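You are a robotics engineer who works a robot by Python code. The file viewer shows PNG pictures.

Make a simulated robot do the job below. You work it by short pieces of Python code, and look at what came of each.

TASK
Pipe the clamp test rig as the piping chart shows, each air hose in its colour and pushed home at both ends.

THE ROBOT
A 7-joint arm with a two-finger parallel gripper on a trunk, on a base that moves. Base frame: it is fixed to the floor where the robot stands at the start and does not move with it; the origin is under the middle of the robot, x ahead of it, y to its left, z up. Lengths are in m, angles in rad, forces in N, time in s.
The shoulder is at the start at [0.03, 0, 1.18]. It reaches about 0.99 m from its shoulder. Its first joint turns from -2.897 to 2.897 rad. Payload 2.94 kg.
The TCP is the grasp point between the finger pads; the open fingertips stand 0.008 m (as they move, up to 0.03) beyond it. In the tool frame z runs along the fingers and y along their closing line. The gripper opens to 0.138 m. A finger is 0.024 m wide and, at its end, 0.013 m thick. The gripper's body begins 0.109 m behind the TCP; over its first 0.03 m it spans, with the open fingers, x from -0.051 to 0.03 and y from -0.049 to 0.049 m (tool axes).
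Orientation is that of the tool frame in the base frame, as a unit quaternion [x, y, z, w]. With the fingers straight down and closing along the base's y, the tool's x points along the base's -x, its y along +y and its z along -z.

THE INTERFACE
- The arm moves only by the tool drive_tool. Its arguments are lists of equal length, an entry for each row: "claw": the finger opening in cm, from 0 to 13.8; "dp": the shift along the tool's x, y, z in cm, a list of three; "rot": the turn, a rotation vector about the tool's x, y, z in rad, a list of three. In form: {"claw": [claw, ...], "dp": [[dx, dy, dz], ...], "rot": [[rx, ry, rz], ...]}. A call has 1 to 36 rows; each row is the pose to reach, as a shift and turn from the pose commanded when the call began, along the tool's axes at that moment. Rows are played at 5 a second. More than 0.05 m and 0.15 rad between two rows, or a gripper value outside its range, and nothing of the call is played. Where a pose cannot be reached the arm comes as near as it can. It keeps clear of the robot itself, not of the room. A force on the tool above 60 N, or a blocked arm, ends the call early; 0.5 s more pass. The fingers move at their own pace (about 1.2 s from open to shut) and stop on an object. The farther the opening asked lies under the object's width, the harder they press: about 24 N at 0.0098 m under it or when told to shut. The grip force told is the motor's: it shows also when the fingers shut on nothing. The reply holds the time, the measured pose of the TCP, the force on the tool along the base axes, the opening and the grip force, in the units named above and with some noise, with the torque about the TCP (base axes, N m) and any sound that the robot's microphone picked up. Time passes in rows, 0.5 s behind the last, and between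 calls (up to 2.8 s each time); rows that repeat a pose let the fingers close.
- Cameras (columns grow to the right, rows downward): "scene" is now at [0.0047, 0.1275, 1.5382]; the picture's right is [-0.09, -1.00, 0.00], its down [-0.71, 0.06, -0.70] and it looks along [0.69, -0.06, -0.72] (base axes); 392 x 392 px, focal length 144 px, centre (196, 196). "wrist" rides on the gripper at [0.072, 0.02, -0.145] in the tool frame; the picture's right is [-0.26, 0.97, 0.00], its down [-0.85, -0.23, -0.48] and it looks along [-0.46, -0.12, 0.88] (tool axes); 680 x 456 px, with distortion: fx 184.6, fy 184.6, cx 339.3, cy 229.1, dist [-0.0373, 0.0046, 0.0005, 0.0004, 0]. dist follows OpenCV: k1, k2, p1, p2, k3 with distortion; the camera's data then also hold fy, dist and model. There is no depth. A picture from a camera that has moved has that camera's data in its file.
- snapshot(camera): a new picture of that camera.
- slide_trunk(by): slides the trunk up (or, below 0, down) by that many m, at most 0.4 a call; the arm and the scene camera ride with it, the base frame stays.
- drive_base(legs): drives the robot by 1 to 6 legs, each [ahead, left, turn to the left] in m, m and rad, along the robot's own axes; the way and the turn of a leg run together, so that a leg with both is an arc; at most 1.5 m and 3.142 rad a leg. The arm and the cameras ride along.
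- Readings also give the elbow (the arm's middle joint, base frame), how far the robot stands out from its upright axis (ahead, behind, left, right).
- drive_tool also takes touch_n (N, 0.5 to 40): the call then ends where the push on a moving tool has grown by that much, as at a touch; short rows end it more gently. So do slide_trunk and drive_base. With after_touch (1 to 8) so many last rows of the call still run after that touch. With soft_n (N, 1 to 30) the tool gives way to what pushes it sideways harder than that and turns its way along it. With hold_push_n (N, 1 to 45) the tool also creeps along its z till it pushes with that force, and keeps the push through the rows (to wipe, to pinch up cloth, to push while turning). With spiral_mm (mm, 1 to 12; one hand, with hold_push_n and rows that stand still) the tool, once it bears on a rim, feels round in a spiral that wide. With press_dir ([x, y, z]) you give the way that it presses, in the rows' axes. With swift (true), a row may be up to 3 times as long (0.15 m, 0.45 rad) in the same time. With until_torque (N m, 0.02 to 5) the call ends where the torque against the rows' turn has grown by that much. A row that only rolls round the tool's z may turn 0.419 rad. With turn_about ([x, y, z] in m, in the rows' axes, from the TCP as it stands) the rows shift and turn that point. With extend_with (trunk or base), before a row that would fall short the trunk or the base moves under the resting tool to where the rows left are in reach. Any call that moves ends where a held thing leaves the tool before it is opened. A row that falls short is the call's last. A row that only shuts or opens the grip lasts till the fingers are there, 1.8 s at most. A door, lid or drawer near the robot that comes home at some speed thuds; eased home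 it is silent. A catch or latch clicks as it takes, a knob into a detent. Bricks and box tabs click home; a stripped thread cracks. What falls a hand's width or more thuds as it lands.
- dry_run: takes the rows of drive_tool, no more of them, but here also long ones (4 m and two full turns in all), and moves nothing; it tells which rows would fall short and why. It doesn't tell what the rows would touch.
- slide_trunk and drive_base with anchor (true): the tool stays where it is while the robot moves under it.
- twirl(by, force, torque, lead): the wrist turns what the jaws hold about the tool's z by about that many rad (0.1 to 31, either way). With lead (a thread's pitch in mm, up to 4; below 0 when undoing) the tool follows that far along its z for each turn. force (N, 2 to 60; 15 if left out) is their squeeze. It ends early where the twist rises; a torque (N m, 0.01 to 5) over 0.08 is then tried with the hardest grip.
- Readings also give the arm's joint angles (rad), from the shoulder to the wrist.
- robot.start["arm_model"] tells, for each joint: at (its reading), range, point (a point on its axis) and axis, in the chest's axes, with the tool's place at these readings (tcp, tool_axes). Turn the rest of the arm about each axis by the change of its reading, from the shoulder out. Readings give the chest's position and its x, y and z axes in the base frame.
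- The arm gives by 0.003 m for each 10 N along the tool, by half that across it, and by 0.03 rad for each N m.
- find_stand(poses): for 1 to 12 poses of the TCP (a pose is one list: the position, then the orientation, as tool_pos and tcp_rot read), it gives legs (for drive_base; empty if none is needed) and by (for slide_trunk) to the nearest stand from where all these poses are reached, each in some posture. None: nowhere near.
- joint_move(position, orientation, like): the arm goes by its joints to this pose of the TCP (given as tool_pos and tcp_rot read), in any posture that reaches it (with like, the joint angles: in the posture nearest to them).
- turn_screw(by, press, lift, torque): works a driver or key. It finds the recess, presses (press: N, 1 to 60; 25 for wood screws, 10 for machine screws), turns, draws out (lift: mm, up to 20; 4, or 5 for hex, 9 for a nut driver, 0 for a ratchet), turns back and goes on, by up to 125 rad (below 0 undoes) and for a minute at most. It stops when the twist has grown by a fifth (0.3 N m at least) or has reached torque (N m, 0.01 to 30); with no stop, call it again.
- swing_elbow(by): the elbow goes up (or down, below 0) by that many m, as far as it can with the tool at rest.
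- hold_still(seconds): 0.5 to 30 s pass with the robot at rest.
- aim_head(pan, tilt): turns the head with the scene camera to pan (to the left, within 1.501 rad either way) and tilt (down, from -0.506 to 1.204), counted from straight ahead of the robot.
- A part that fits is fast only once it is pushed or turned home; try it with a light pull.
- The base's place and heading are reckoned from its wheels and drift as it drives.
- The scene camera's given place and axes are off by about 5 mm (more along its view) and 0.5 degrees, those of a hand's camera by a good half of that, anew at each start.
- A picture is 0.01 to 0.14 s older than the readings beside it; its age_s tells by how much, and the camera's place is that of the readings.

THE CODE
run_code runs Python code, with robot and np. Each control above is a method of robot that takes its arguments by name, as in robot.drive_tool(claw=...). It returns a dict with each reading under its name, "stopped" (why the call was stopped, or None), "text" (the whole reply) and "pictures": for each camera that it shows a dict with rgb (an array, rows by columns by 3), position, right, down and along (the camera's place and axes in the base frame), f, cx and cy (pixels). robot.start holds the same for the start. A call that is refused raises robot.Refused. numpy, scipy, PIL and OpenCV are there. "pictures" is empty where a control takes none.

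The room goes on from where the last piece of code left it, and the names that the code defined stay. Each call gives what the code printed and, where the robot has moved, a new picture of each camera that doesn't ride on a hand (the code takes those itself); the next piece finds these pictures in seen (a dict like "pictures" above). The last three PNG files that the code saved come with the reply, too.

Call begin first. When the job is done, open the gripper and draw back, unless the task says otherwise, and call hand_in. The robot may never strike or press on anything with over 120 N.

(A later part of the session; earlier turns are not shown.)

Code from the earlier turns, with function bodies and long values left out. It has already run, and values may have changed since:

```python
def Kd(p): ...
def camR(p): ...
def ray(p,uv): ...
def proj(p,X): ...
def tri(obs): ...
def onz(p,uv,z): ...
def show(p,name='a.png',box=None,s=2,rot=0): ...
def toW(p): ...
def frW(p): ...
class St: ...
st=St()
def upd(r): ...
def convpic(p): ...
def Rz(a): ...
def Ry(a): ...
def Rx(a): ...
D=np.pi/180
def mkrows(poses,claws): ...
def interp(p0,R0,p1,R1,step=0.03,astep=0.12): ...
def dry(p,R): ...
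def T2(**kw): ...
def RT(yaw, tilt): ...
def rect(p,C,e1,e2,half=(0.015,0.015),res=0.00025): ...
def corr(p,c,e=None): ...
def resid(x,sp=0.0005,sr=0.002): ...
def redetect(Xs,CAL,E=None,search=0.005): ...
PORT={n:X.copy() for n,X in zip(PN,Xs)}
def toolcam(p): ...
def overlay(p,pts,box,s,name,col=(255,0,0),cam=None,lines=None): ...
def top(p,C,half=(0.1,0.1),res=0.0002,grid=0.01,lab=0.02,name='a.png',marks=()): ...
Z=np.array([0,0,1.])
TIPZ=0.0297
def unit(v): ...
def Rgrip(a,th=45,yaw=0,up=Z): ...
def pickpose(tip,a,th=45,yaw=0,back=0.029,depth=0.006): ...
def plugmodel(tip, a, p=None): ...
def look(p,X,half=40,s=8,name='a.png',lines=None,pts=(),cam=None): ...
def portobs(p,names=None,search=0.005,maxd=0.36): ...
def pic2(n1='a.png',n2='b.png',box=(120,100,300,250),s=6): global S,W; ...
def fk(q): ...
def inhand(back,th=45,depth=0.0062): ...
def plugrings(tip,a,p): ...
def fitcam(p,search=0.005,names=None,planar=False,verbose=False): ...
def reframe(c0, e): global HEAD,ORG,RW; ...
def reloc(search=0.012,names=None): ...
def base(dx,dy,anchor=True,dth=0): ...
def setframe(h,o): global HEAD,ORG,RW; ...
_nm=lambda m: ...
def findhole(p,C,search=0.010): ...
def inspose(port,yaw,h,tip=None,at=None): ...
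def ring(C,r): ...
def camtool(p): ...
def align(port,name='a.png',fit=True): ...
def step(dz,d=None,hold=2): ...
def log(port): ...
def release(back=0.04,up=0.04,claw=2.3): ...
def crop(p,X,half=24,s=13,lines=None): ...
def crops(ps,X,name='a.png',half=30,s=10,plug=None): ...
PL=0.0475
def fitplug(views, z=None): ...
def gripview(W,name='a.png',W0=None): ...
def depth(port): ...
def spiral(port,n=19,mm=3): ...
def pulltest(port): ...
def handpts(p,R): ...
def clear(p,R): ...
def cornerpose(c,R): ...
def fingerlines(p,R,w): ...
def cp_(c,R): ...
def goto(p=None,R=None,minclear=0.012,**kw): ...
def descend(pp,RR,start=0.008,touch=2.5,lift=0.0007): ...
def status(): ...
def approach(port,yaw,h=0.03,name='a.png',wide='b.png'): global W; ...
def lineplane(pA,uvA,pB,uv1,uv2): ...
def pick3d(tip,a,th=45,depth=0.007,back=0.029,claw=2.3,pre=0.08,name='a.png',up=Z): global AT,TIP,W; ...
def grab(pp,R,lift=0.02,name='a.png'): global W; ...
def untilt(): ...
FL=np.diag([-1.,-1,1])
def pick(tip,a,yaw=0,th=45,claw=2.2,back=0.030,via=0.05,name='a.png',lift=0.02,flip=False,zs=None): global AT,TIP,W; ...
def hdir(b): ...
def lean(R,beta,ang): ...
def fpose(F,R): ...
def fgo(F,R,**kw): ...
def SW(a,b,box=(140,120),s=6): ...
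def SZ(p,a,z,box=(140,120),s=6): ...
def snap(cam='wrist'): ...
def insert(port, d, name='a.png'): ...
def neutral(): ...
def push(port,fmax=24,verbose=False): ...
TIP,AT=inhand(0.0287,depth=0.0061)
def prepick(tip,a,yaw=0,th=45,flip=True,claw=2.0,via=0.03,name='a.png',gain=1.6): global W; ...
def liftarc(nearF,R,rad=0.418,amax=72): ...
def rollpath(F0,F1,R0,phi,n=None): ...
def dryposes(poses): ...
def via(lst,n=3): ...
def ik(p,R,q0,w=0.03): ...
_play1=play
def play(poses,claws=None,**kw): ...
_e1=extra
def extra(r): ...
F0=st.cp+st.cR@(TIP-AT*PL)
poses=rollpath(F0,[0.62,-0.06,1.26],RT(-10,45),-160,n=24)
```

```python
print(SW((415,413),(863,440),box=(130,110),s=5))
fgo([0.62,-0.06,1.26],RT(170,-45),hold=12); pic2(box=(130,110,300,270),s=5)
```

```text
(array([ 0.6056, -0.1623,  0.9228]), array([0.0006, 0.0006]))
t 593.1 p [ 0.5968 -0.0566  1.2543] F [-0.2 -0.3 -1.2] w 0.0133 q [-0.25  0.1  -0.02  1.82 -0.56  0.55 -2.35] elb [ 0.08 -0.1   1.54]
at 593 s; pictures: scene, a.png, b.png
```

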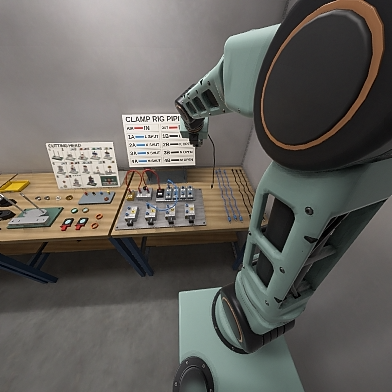

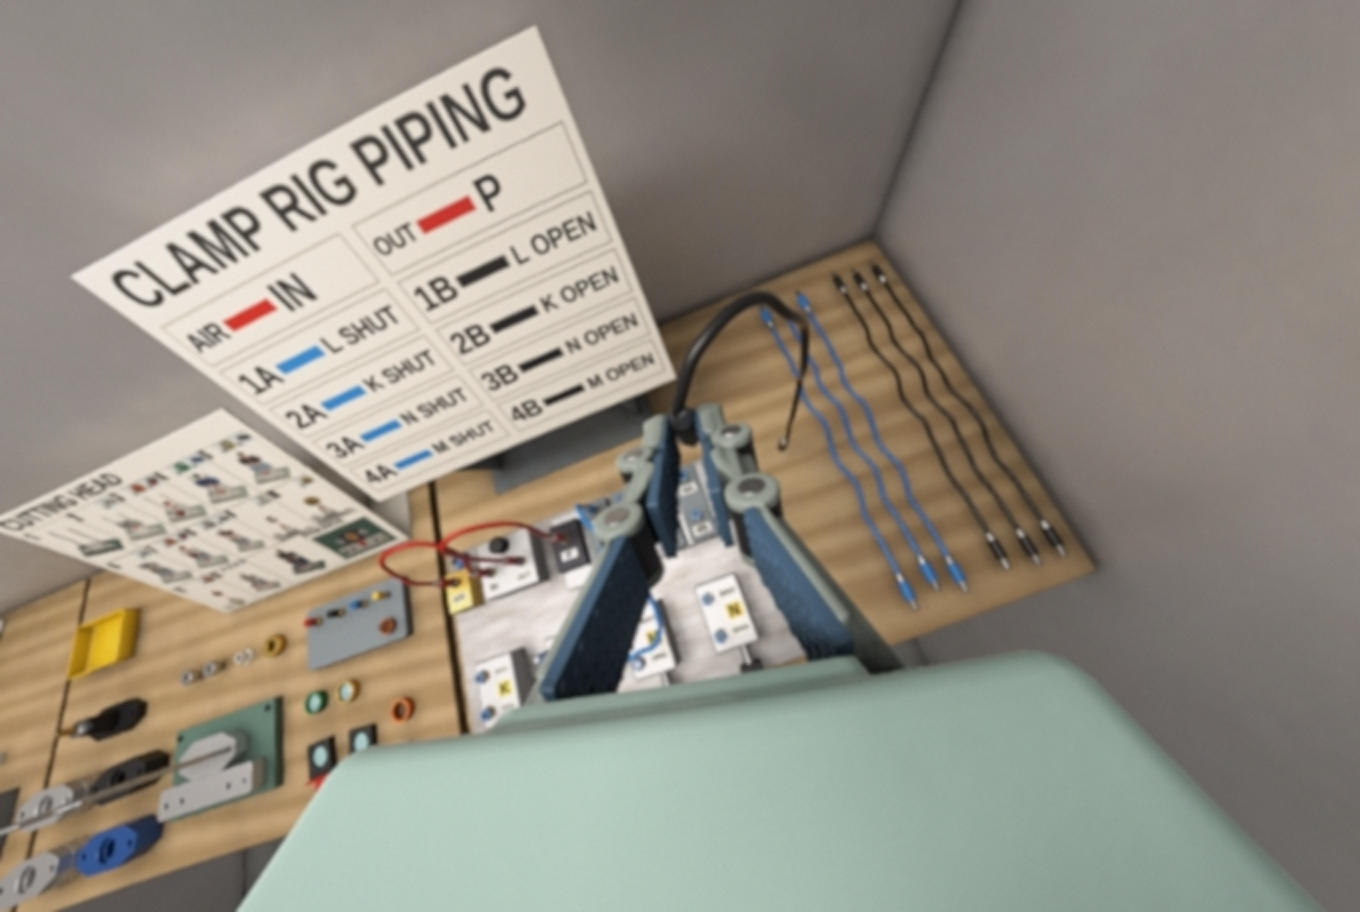

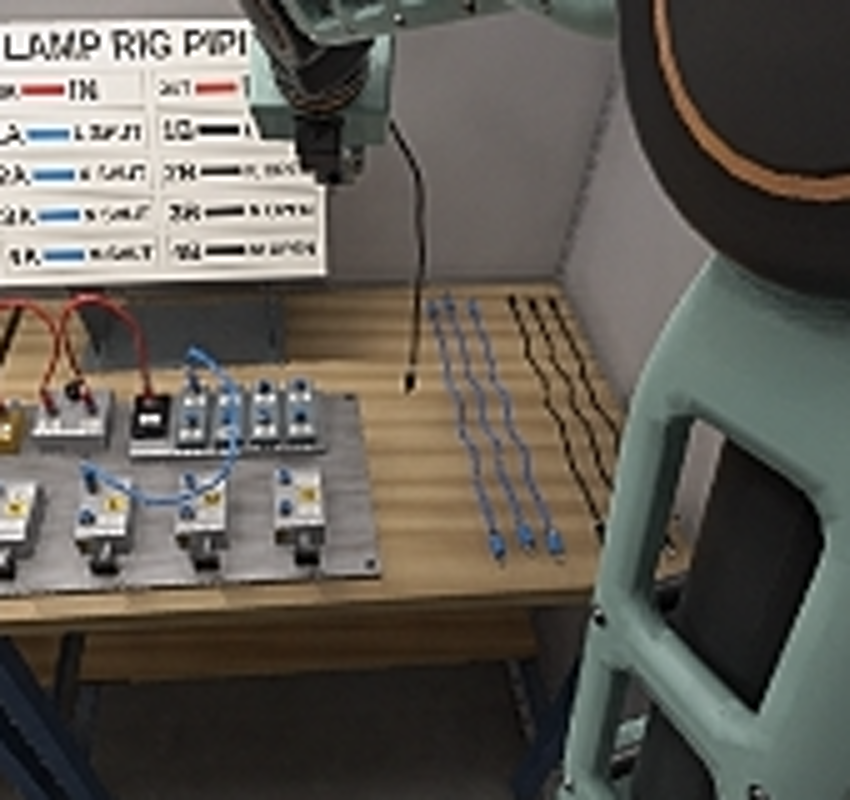

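```python
status()
pic2()
import inspect
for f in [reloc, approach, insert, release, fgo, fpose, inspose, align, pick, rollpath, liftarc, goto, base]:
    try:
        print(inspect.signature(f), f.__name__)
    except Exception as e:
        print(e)
print(TIP, AT)
```

```text
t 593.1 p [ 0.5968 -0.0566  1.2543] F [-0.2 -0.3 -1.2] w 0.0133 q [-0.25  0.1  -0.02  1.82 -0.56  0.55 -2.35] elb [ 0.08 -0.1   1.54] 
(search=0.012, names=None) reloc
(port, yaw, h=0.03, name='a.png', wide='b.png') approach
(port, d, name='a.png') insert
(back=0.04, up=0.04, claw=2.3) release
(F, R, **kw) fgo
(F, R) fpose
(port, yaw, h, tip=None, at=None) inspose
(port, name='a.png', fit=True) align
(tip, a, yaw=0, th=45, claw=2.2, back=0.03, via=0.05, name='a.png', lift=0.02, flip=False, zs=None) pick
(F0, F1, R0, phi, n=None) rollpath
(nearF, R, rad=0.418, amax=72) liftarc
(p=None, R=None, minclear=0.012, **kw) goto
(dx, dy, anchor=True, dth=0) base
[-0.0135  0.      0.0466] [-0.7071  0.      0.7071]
at 596 s; pictures: a.png, b.png
```

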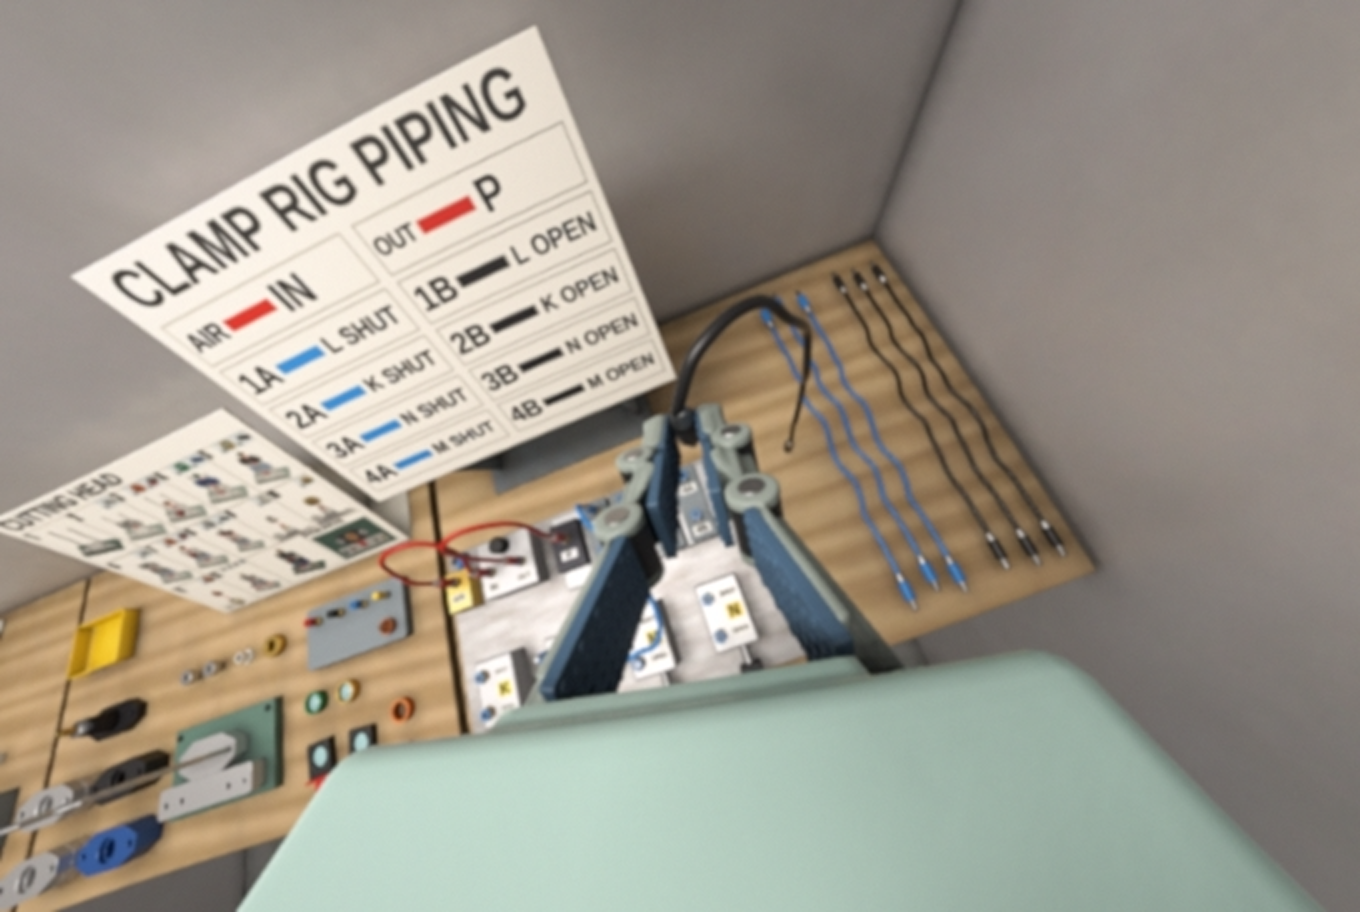

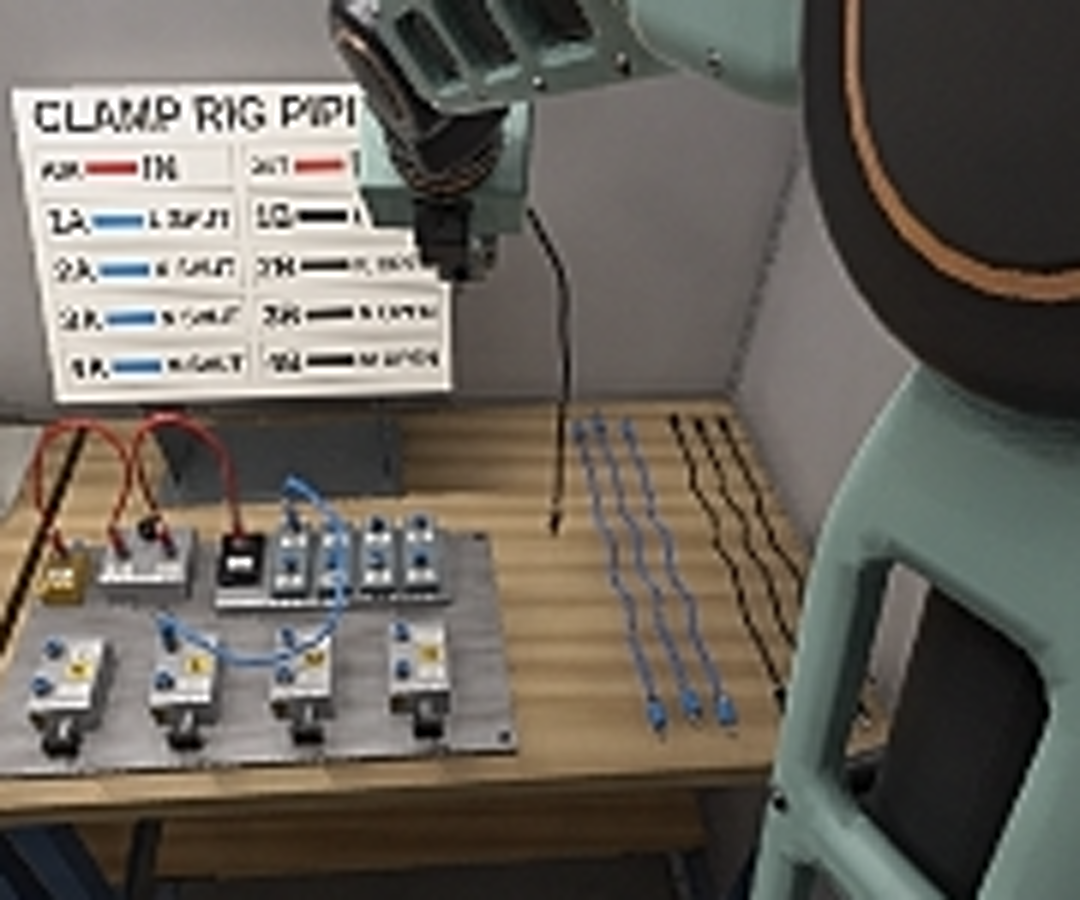

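```python
print(FL, TIPZ, PL)
print({k:v.round(4) for k,v in PORT.items()})
print(toW(st.r['chest position']))
```

```text
[[-1.  0.  0.]
 [ 0. -1.  0.]
 [ 0.  0.  1.]] 0.0297 0.0475
{'NO': array([0.4781, 0.0053, 0.9136]), 'NS': array([0.5241, 0.0038, 0.9135]), 'MO': array([0.4815, 0.1154, 0.9135]), 'MS': array([0.5275, 0.1141, 0.9137]), 'LO': array([0.485 , 0.2255, 0.9132]), 'LS': array([0.5311, 0.2241, 0.9137]), 'KO': array([0.4885, 0.3355, 0.9138]), 'KS': array([0.5345, 0.3342, 0.9139]), 'B4': array([ 0.6292, -0.0225,  0.9094]), 'B3': array([0.6306, 0.0234, 0.9094]), 'B2': array([0.6323, 0.0694, 0.9094]), 'B1': array([0.6338, 0.1154, 0.9094]), 'A4': array([ 0.6872, -0.0243,  0.9094]), 'A3': array([0.6886, 0.0216, 0.9094]), 'A2': array([0.6903, 0.0676, 0.9094]), 'A1': array([0.6918, 0.1136, 0.9094]), 'P': array([0.6715, 0.1693, 0.9092]), 'OUT': array([0.6658, 0.2446, 0.9099]), 'IN': array([0.6676, 0.2946, 0.9096]), 'AIR': array([0.6754, 0.3594, 0.9039])}
[-0.0205 -0.1176  1.1779]
at 596 s; pictures: none, as the robot has not moved
```

```python
base(-0.09,0,anchor=False)
R0=RT(170,-45); Rl=lean(R0,-125,28)
fgo([0.51,-0.05,1.265],Rl,hold=6)
pic2()
```

```text
[] chest [-0.1115 -0.117   1.1782]
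t 600.2 p [ 0.5072 -0.0561  1.2555] F [ 0.4  0.7 -0.4] w 0.0133 q [-0.25  0.1  -0.02  1.82 -0.56  0.56 -2.35] elb [-0.01 -0.1   1.53] 
t 605.0 p [ 0.489  -0.0424  1.2561] F [-0.3  0.2 -0.7] w 0.0133 q [ 1.42  0.41  1.79  2.15 -1.75  0.4  -1.12] elb [-0.03 -0.25  1.51]
at 605 s; pictures: scene, a.png, b.png
```

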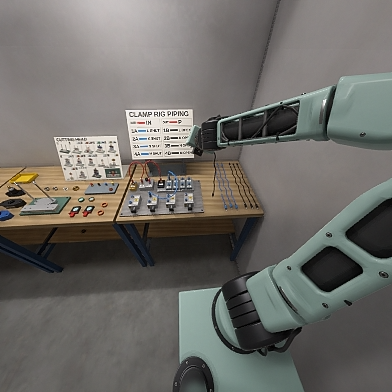

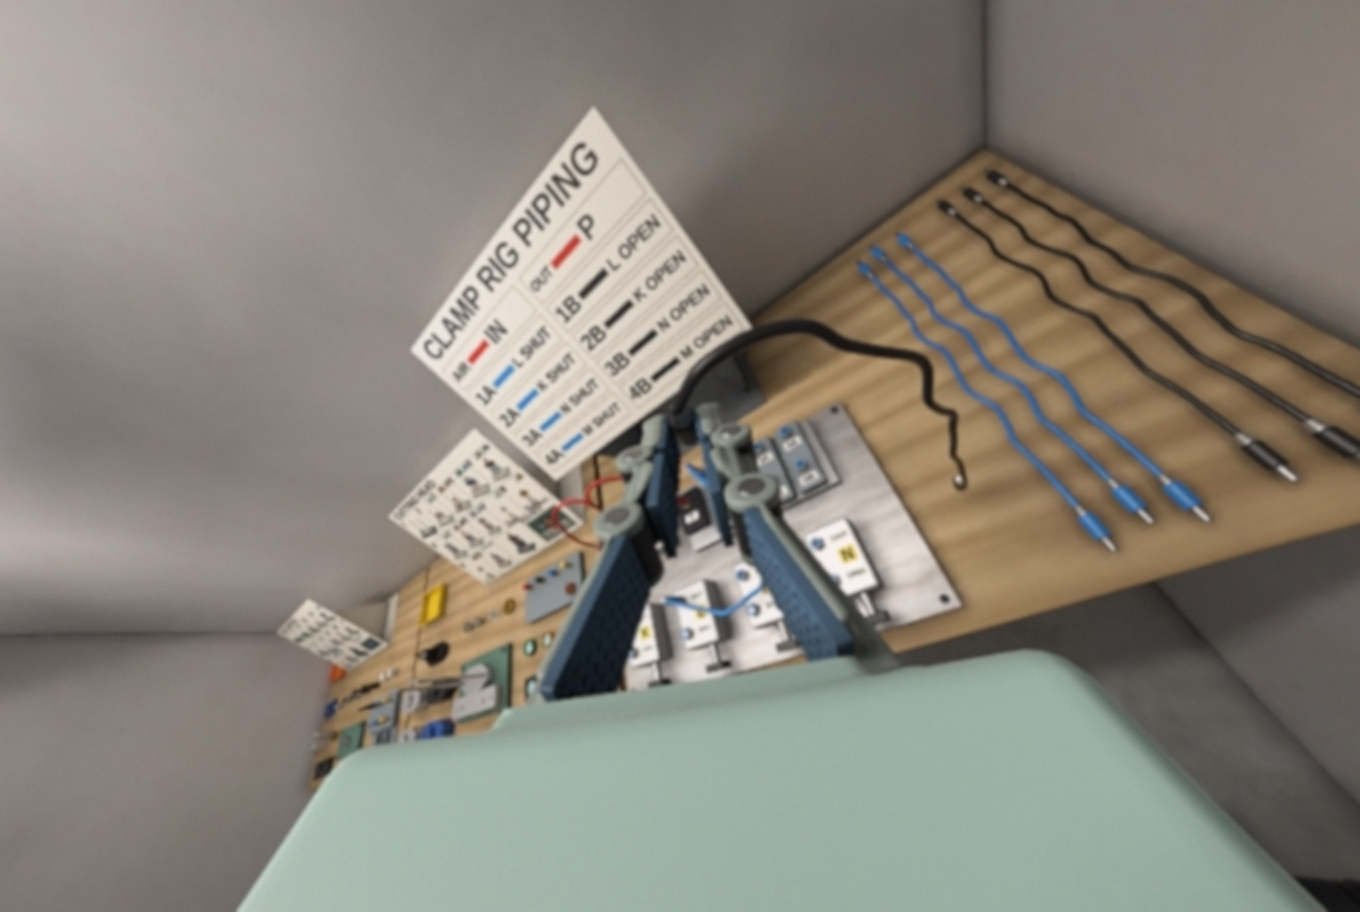

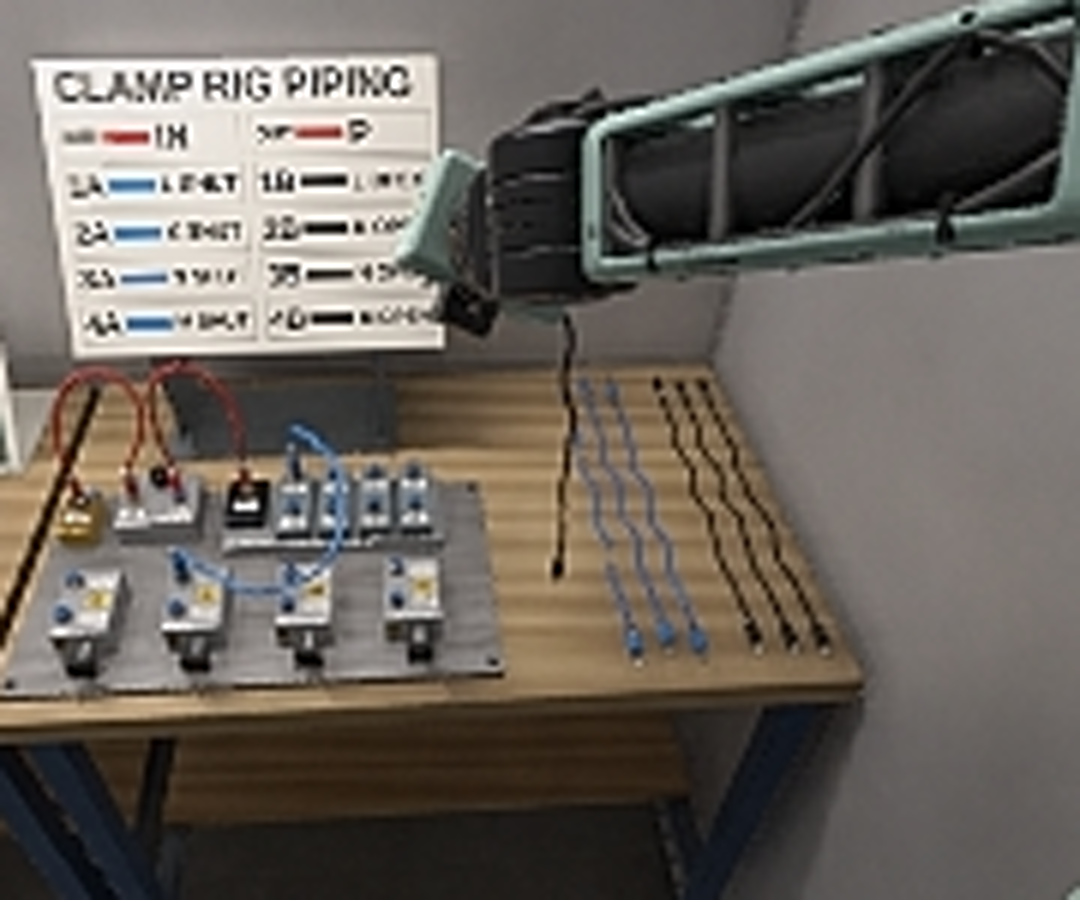

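```python
X,e=SW((557,566),(959,478),box=(120,100)); print(X,e)
```

```text
[ 0.5289 -0.1651  0.8948] [0.0016 0.0016]
at 605 s; pictures: none, as the robot has not moved
```

```python
fgo([0.49,-0.04,1.29],Rl,hold=8)
pic2()
```

```text
t 610.0 p [ 0.4693 -0.0336  1.281 ] F [-0.  -0.2 -0.6] w 0.0133 q [ 1.54  0.44  1.98  2.16 -1.62  0.47 -1.23] elb [-0.05 -0.25  1.51]
at 610 s; pictures: scene, a.png, b.png
```

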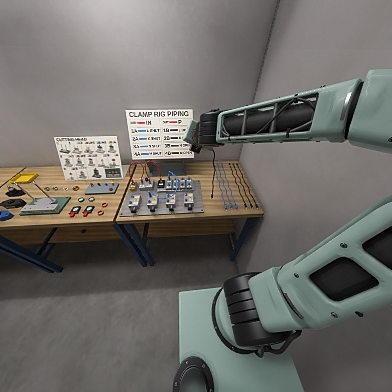

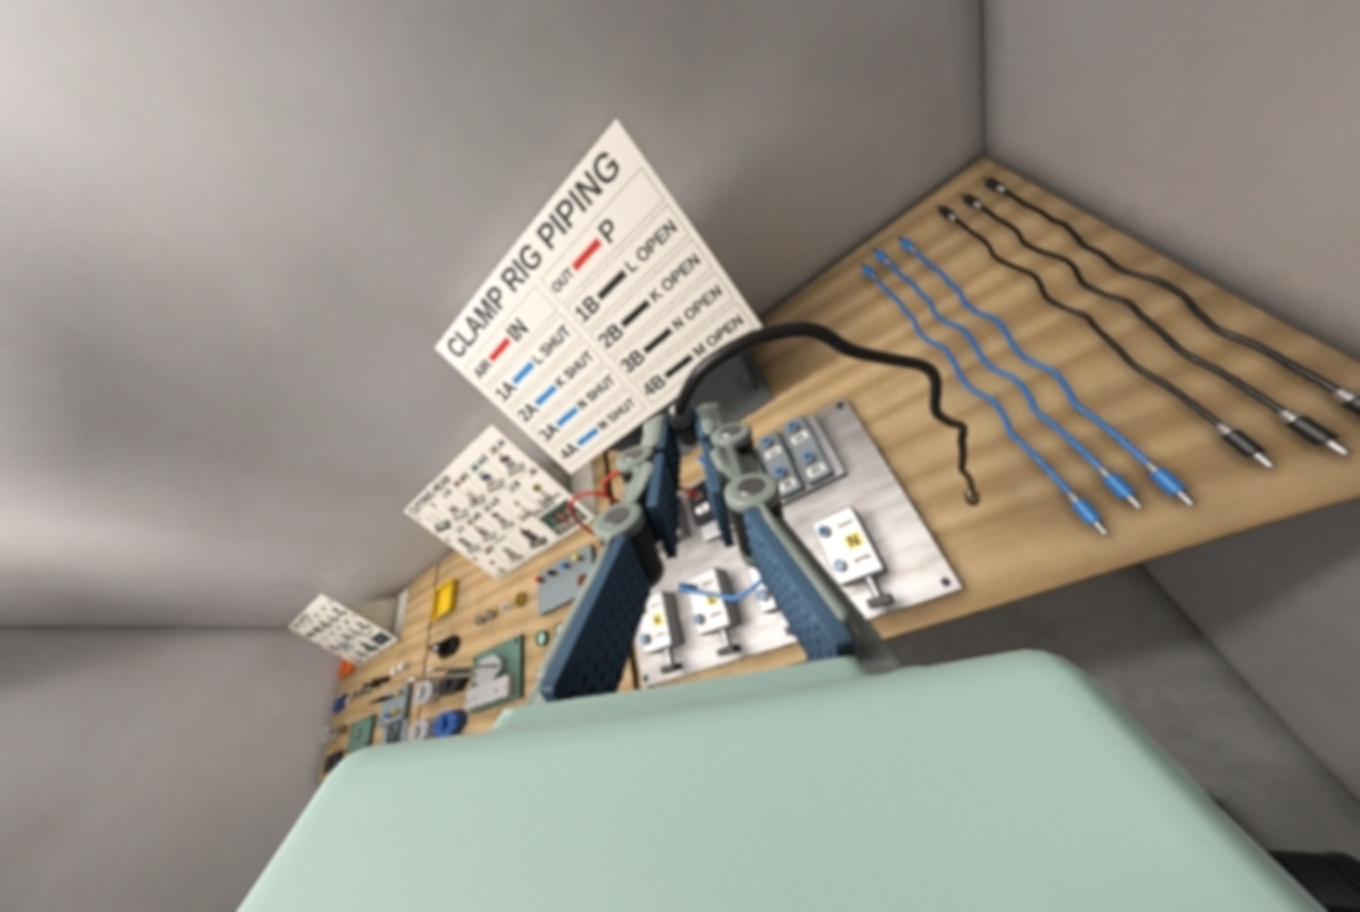

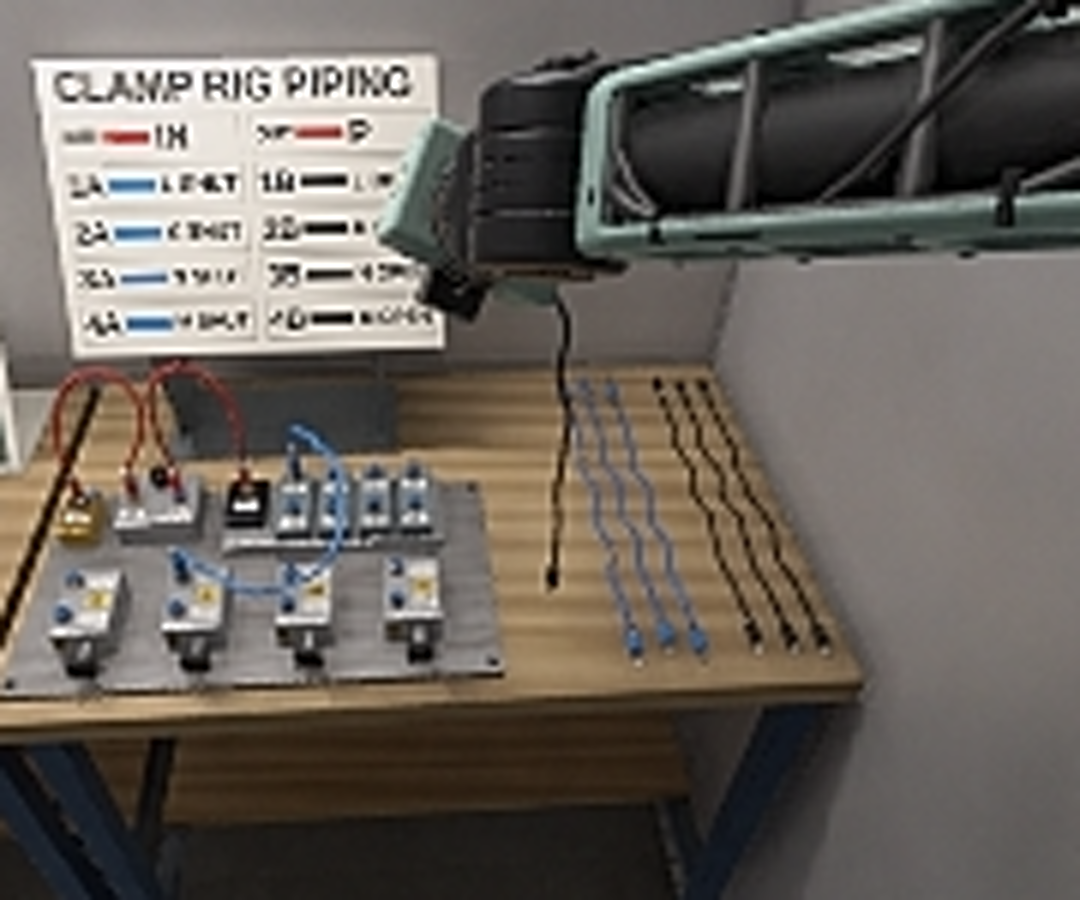

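```python
X,e=SW((552,572),(971,495),box=(120,100)); print(X,e)
```

```text
[ 0.4909 -0.1524  0.9251] [0.0004 0.0004]
at 610 s; pictures: none, as the robot has not moved
```

```python
base(-0.068,0,anchor=False)
fgo([0.422,-0.085,1.285],Rl,step=0.012,hold=10)
fgo([0.422,-0.085,1.258],Rl,step=0.01,hold=2)
tipn=np.array([0.422,-0.197,0.856]); u=unit((PORT['B1']-tipn)*[1,1,0]); Fn=tipn+u*PL
poses=[]
F0=st.cp+st.cR@(TIP-AT*PL)
for k,t in enumerate(np.linspace(72,45,10)):
    F=Fn+(0.395-0.012*k/9)*(u*np.cos(t*D)+Z*np.sin(t*D)); R=lean(R0,-125,28*(1-k/14))
    if k==0: poses+=interp(st.cp,st.cR,fpose(F,R),R,0.015)
    else: poses.append((fpose(F,R),R))
print(dryposes(poses)); play(poses+[poses[-1]]*2); status(); print(F)
pic2()
```

```text
[] chest [-0.1764 -0.1177  1.179 ]
t 614.3 p [ 0.4027 -0.0331  1.2806] F [-0.2  0.6  0.5] w 0.0133 q [ 1.54  0.44  1.98  2.16 -1.62  0.47 -1.23] elb [-0.11 -0.26  1.51] 
t 617.2 p [ 0.4006 -0.0787  1.2757] F [ 0.1  0.4 -0.5] w 0.0133 q [ 1.62  0.53  1.98  2.19 -1.63  0.45 -1.33] elb [-0.13 -0.29  1.5 ] 
t 618.3 p [ 0.4017 -0.0771  1.2486] F [-0.2  0.5  0.2] w 0.0133 q [ 1.58  0.52  1.9   2.24 -1.82  0.43 -1.13] elb [-0.12 -0.29  1.5 ] 
every row is in reach
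t 622.1 p [0.5778 0.0706 1.1206] F [-1.1 -1.2  0.1] w 0.0133 q [ 0.28  0.89  1.05  1.5  -1.74  0.87 -1.5 ] elb [ 0.14 -0.17  1.39] 
[0.6006 0.0665 1.1268]
at 622 s; pictures: scene, a.png, b.png
```

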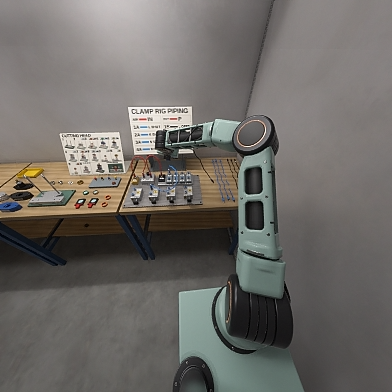

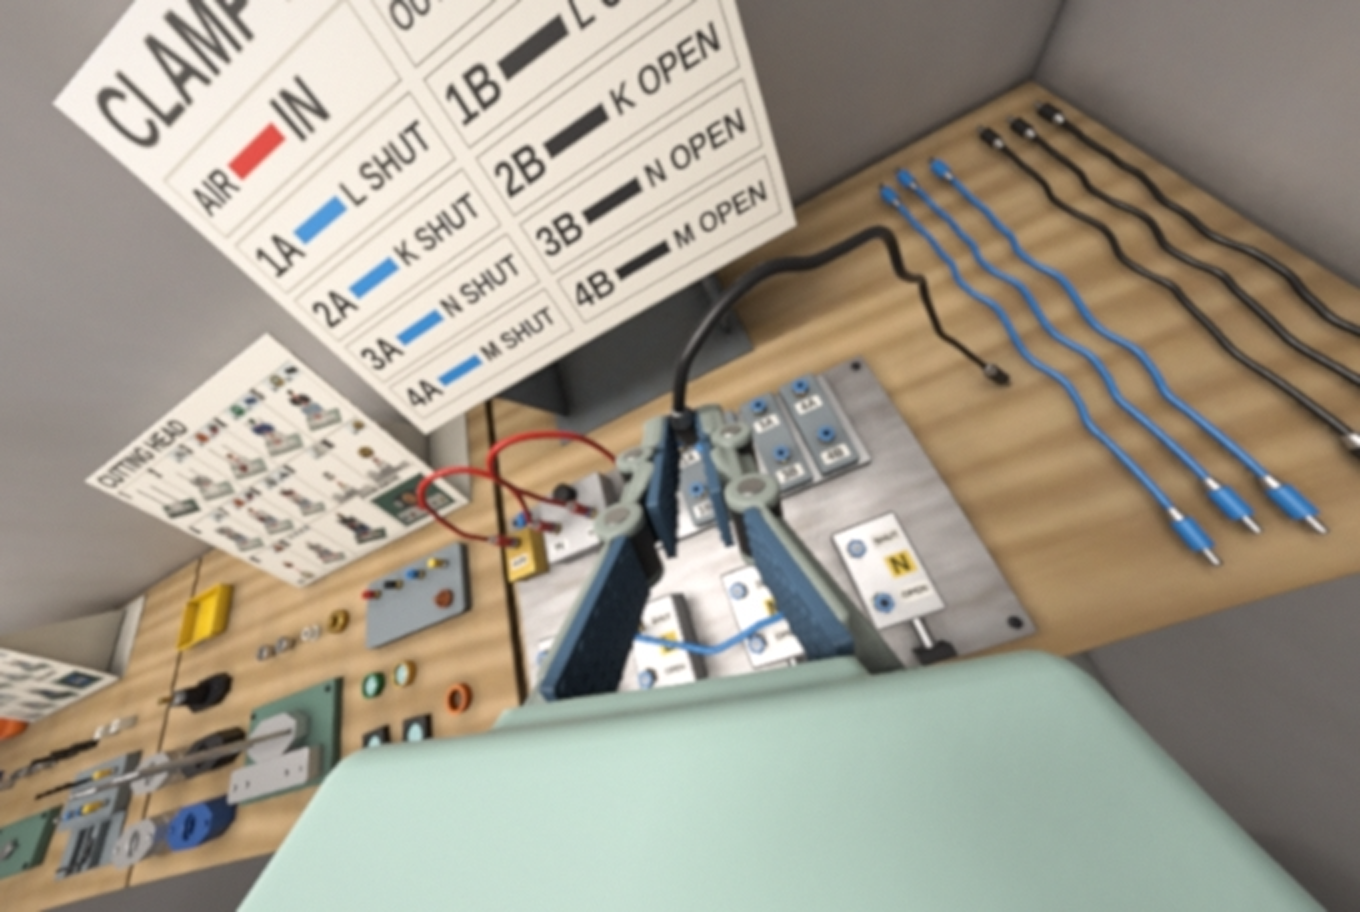

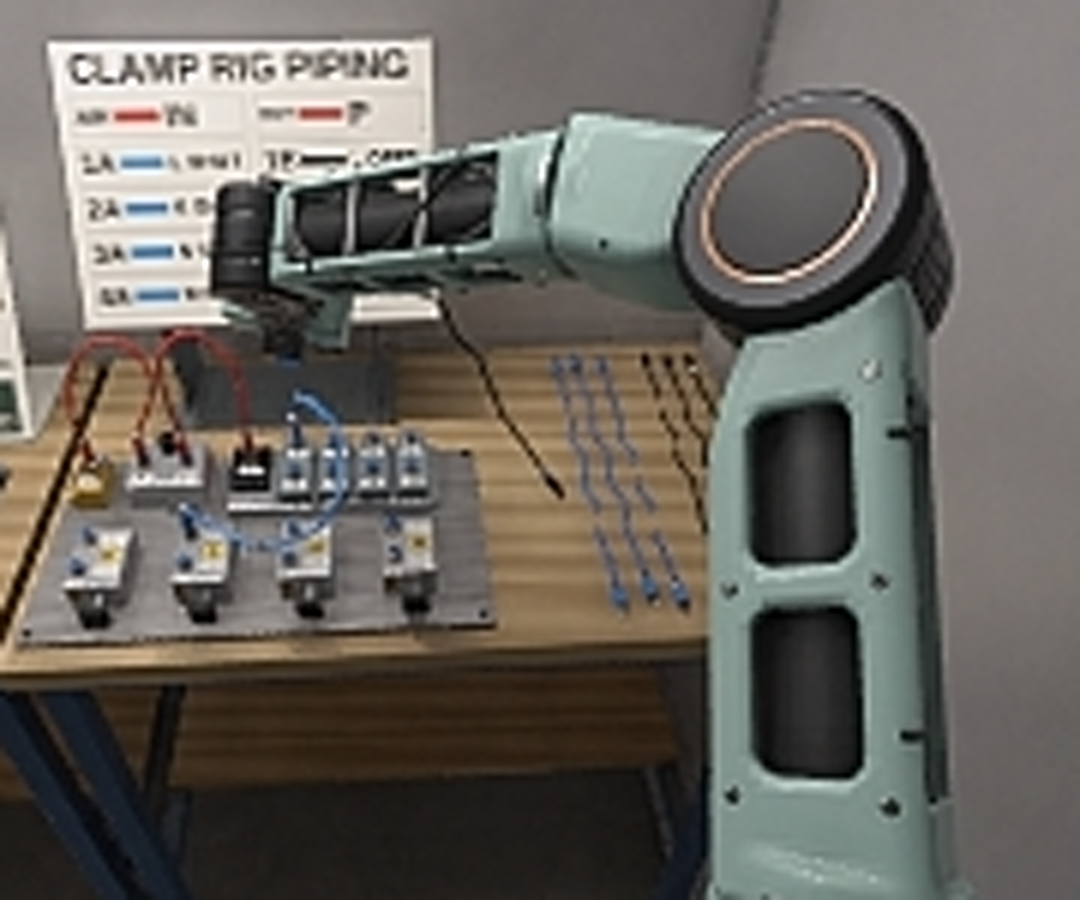

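```python
X,e=SW((560,496),(1007,383),box=(120,100)); print('loose tip',X,e)
base(0.15,0.06,anchor=True)
R1=RT(125,-45)
print(dry(fpose([0.59,0.055,1.15],R1),R1)); print(dry(*inspose('B1',125,-0.02)))
fgo([0.59,0.055,1.15],lean(R1,-125,10),hold=10)
pic2()
```

```text
loose tip [ 0.6179 -0.2013  0.8598] [0.0003 0.0003]
[] chest [-0.0295 -0.0569  1.178 ]
t 628.9 p [0.5773 0.0703 1.1208] F [-0.9  0.5 -0.7] w 0.0133 q [ 0.66  0.55  1.23  2.11 -1.81  0.76 -1.14] elb [ 0.18 -0.15  1.48] 
every row is in reach
every row is in reach
t 632.4 p [0.5787 0.0756 1.1463] F [-0.5  0.8 -1.3] w 0.0133 q [ 0.17  0.7   1.04  1.6  -1.36  1.45 -0.94] elb [ 0.25 -0.07  1.44]
at 632 s; pictures: scene, a.png, b.png
```

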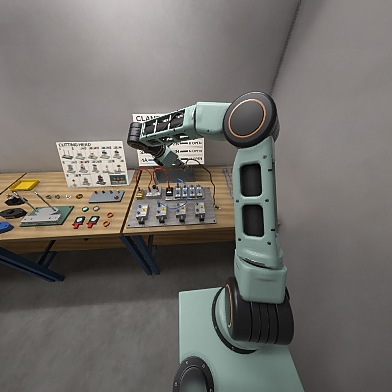

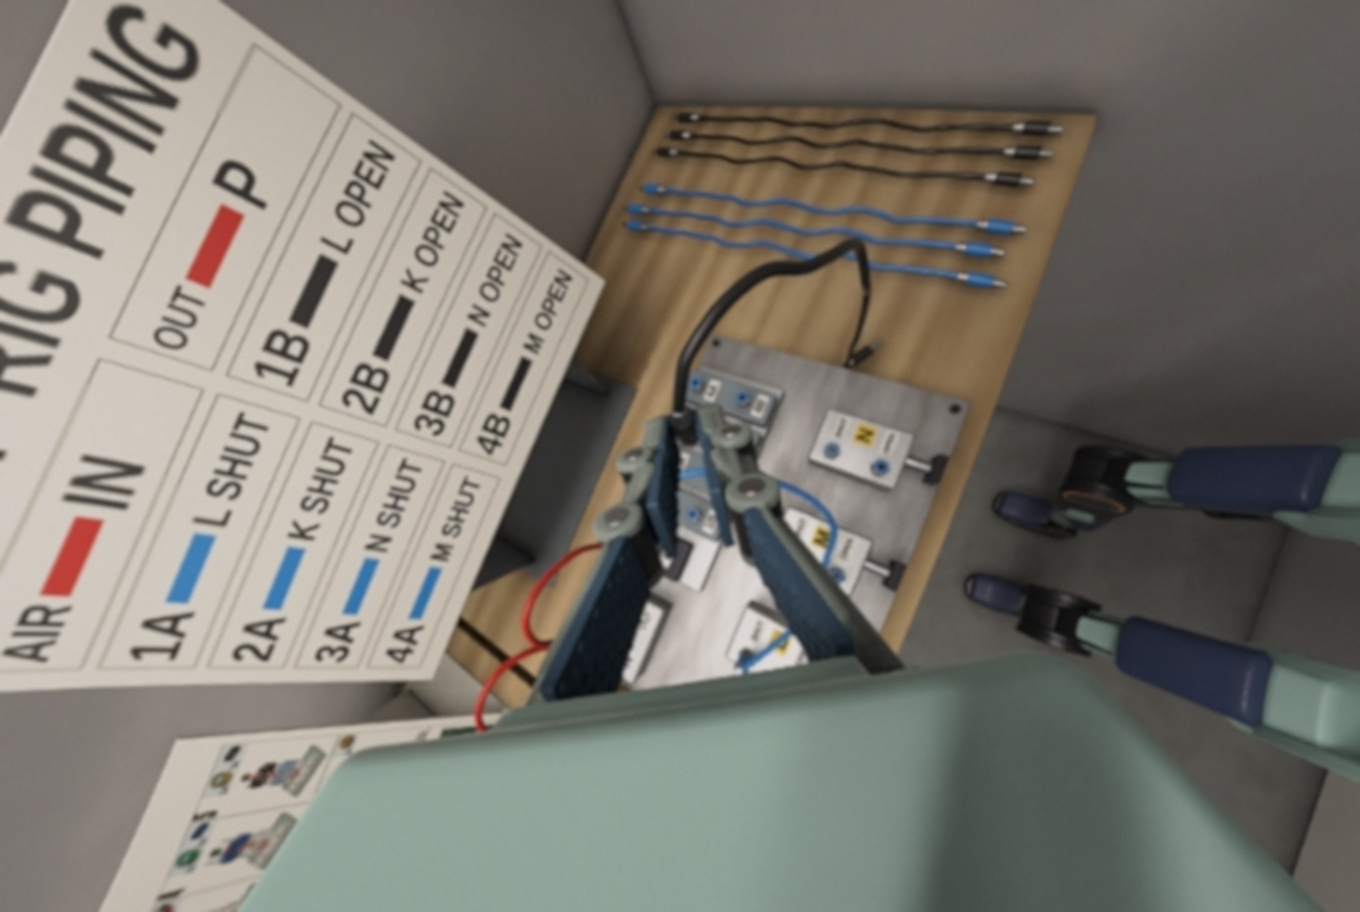

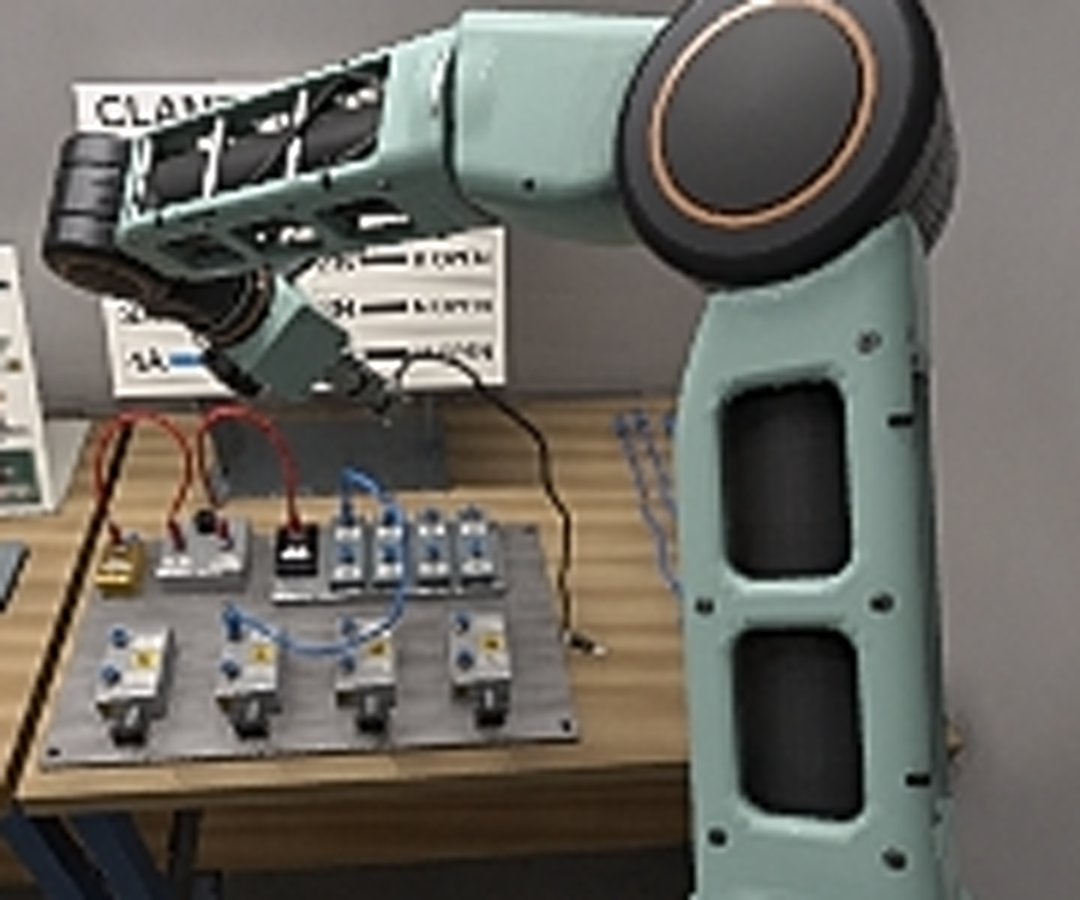

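```python
fgo([0.62,0.10,1.06],R1,hold=4)
p=reloc(0.015)
p=reloc(0.005)
pic2()
```

```text
t 637.4 p [0.6064 0.1196 1.0555] F [-0.   0.9 -0.5] w 0.0133 q [-0.09  0.99  0.89  1.33 -1.47  1.58 -0.99] elb [0.31 0.   1.36] 
fitcam 6 [-2.2 -2.4 -1.1  0.5  0.2 -1.9] rms 0.08
fitcam 6 [ 0.1  0.1 -0.8  0.5  0.2 -0.5] rms 0.05
at 638 s; pictures: scene, a.png, b.png
```

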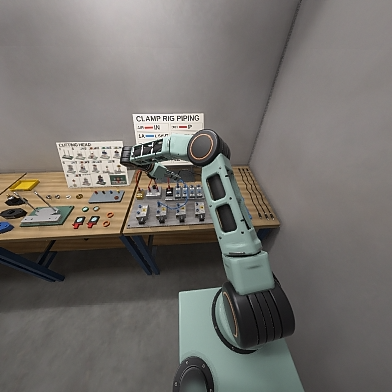

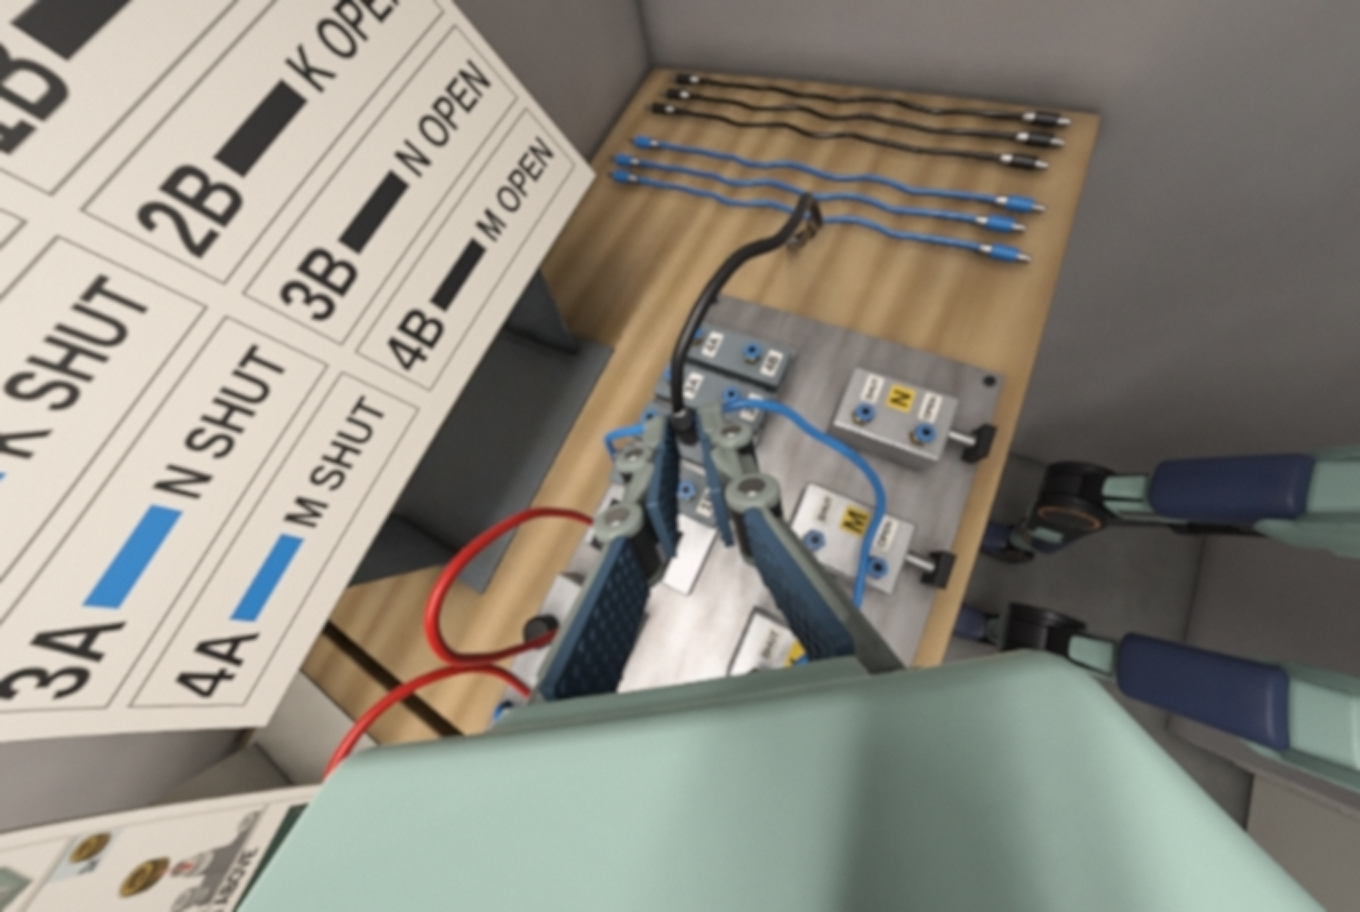

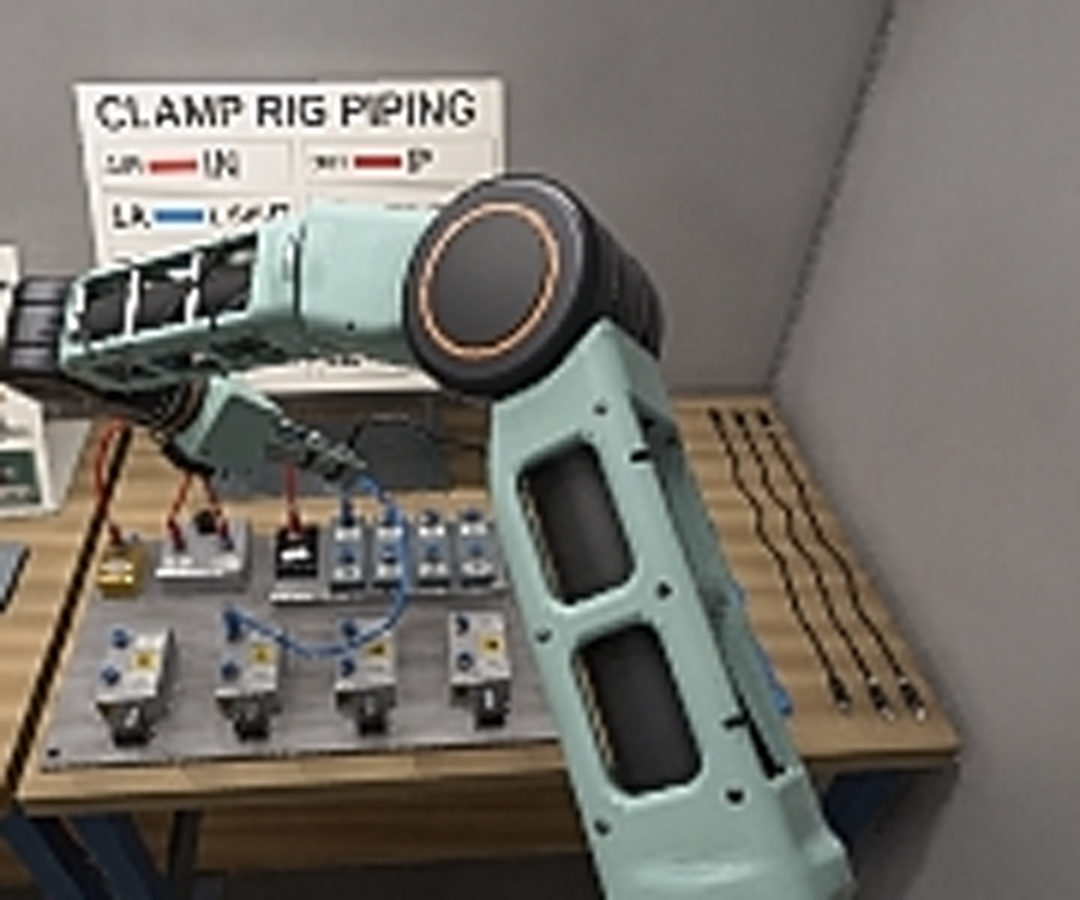

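```python
q,d=approach('B1',122)
```

```text
t 639.7 p [0.6207 0.1352 0.9817] F [ 0.1 -0.3 -0.7] w 0.0133 q [-0.19  1.16  0.82  1.17 -1.52  1.56 -0.94] elb [0.33 0.03 1.3 ] 
t 641.2 p [0.6214 0.1352 0.957 ] F [-0.3 -0.5  0.9] w 0.0133 q [-0.2   1.2   0.8   1.16 -1.53  1.54 -0.92] elb [0.33 0.04 1.29] 
fitcam 10 [-1.   1.3 -0.3  0.5  3.3  0.4] rms 0.14
tip-port: cam [-0.6  1.2  3.2]  read [0.2 0.  5.1]  cmd [0.1 0.  5.1] axis [ 0.0012 -0.0017 -1.    ]
at 641 s; pictures: scene, b.png, a.png
```

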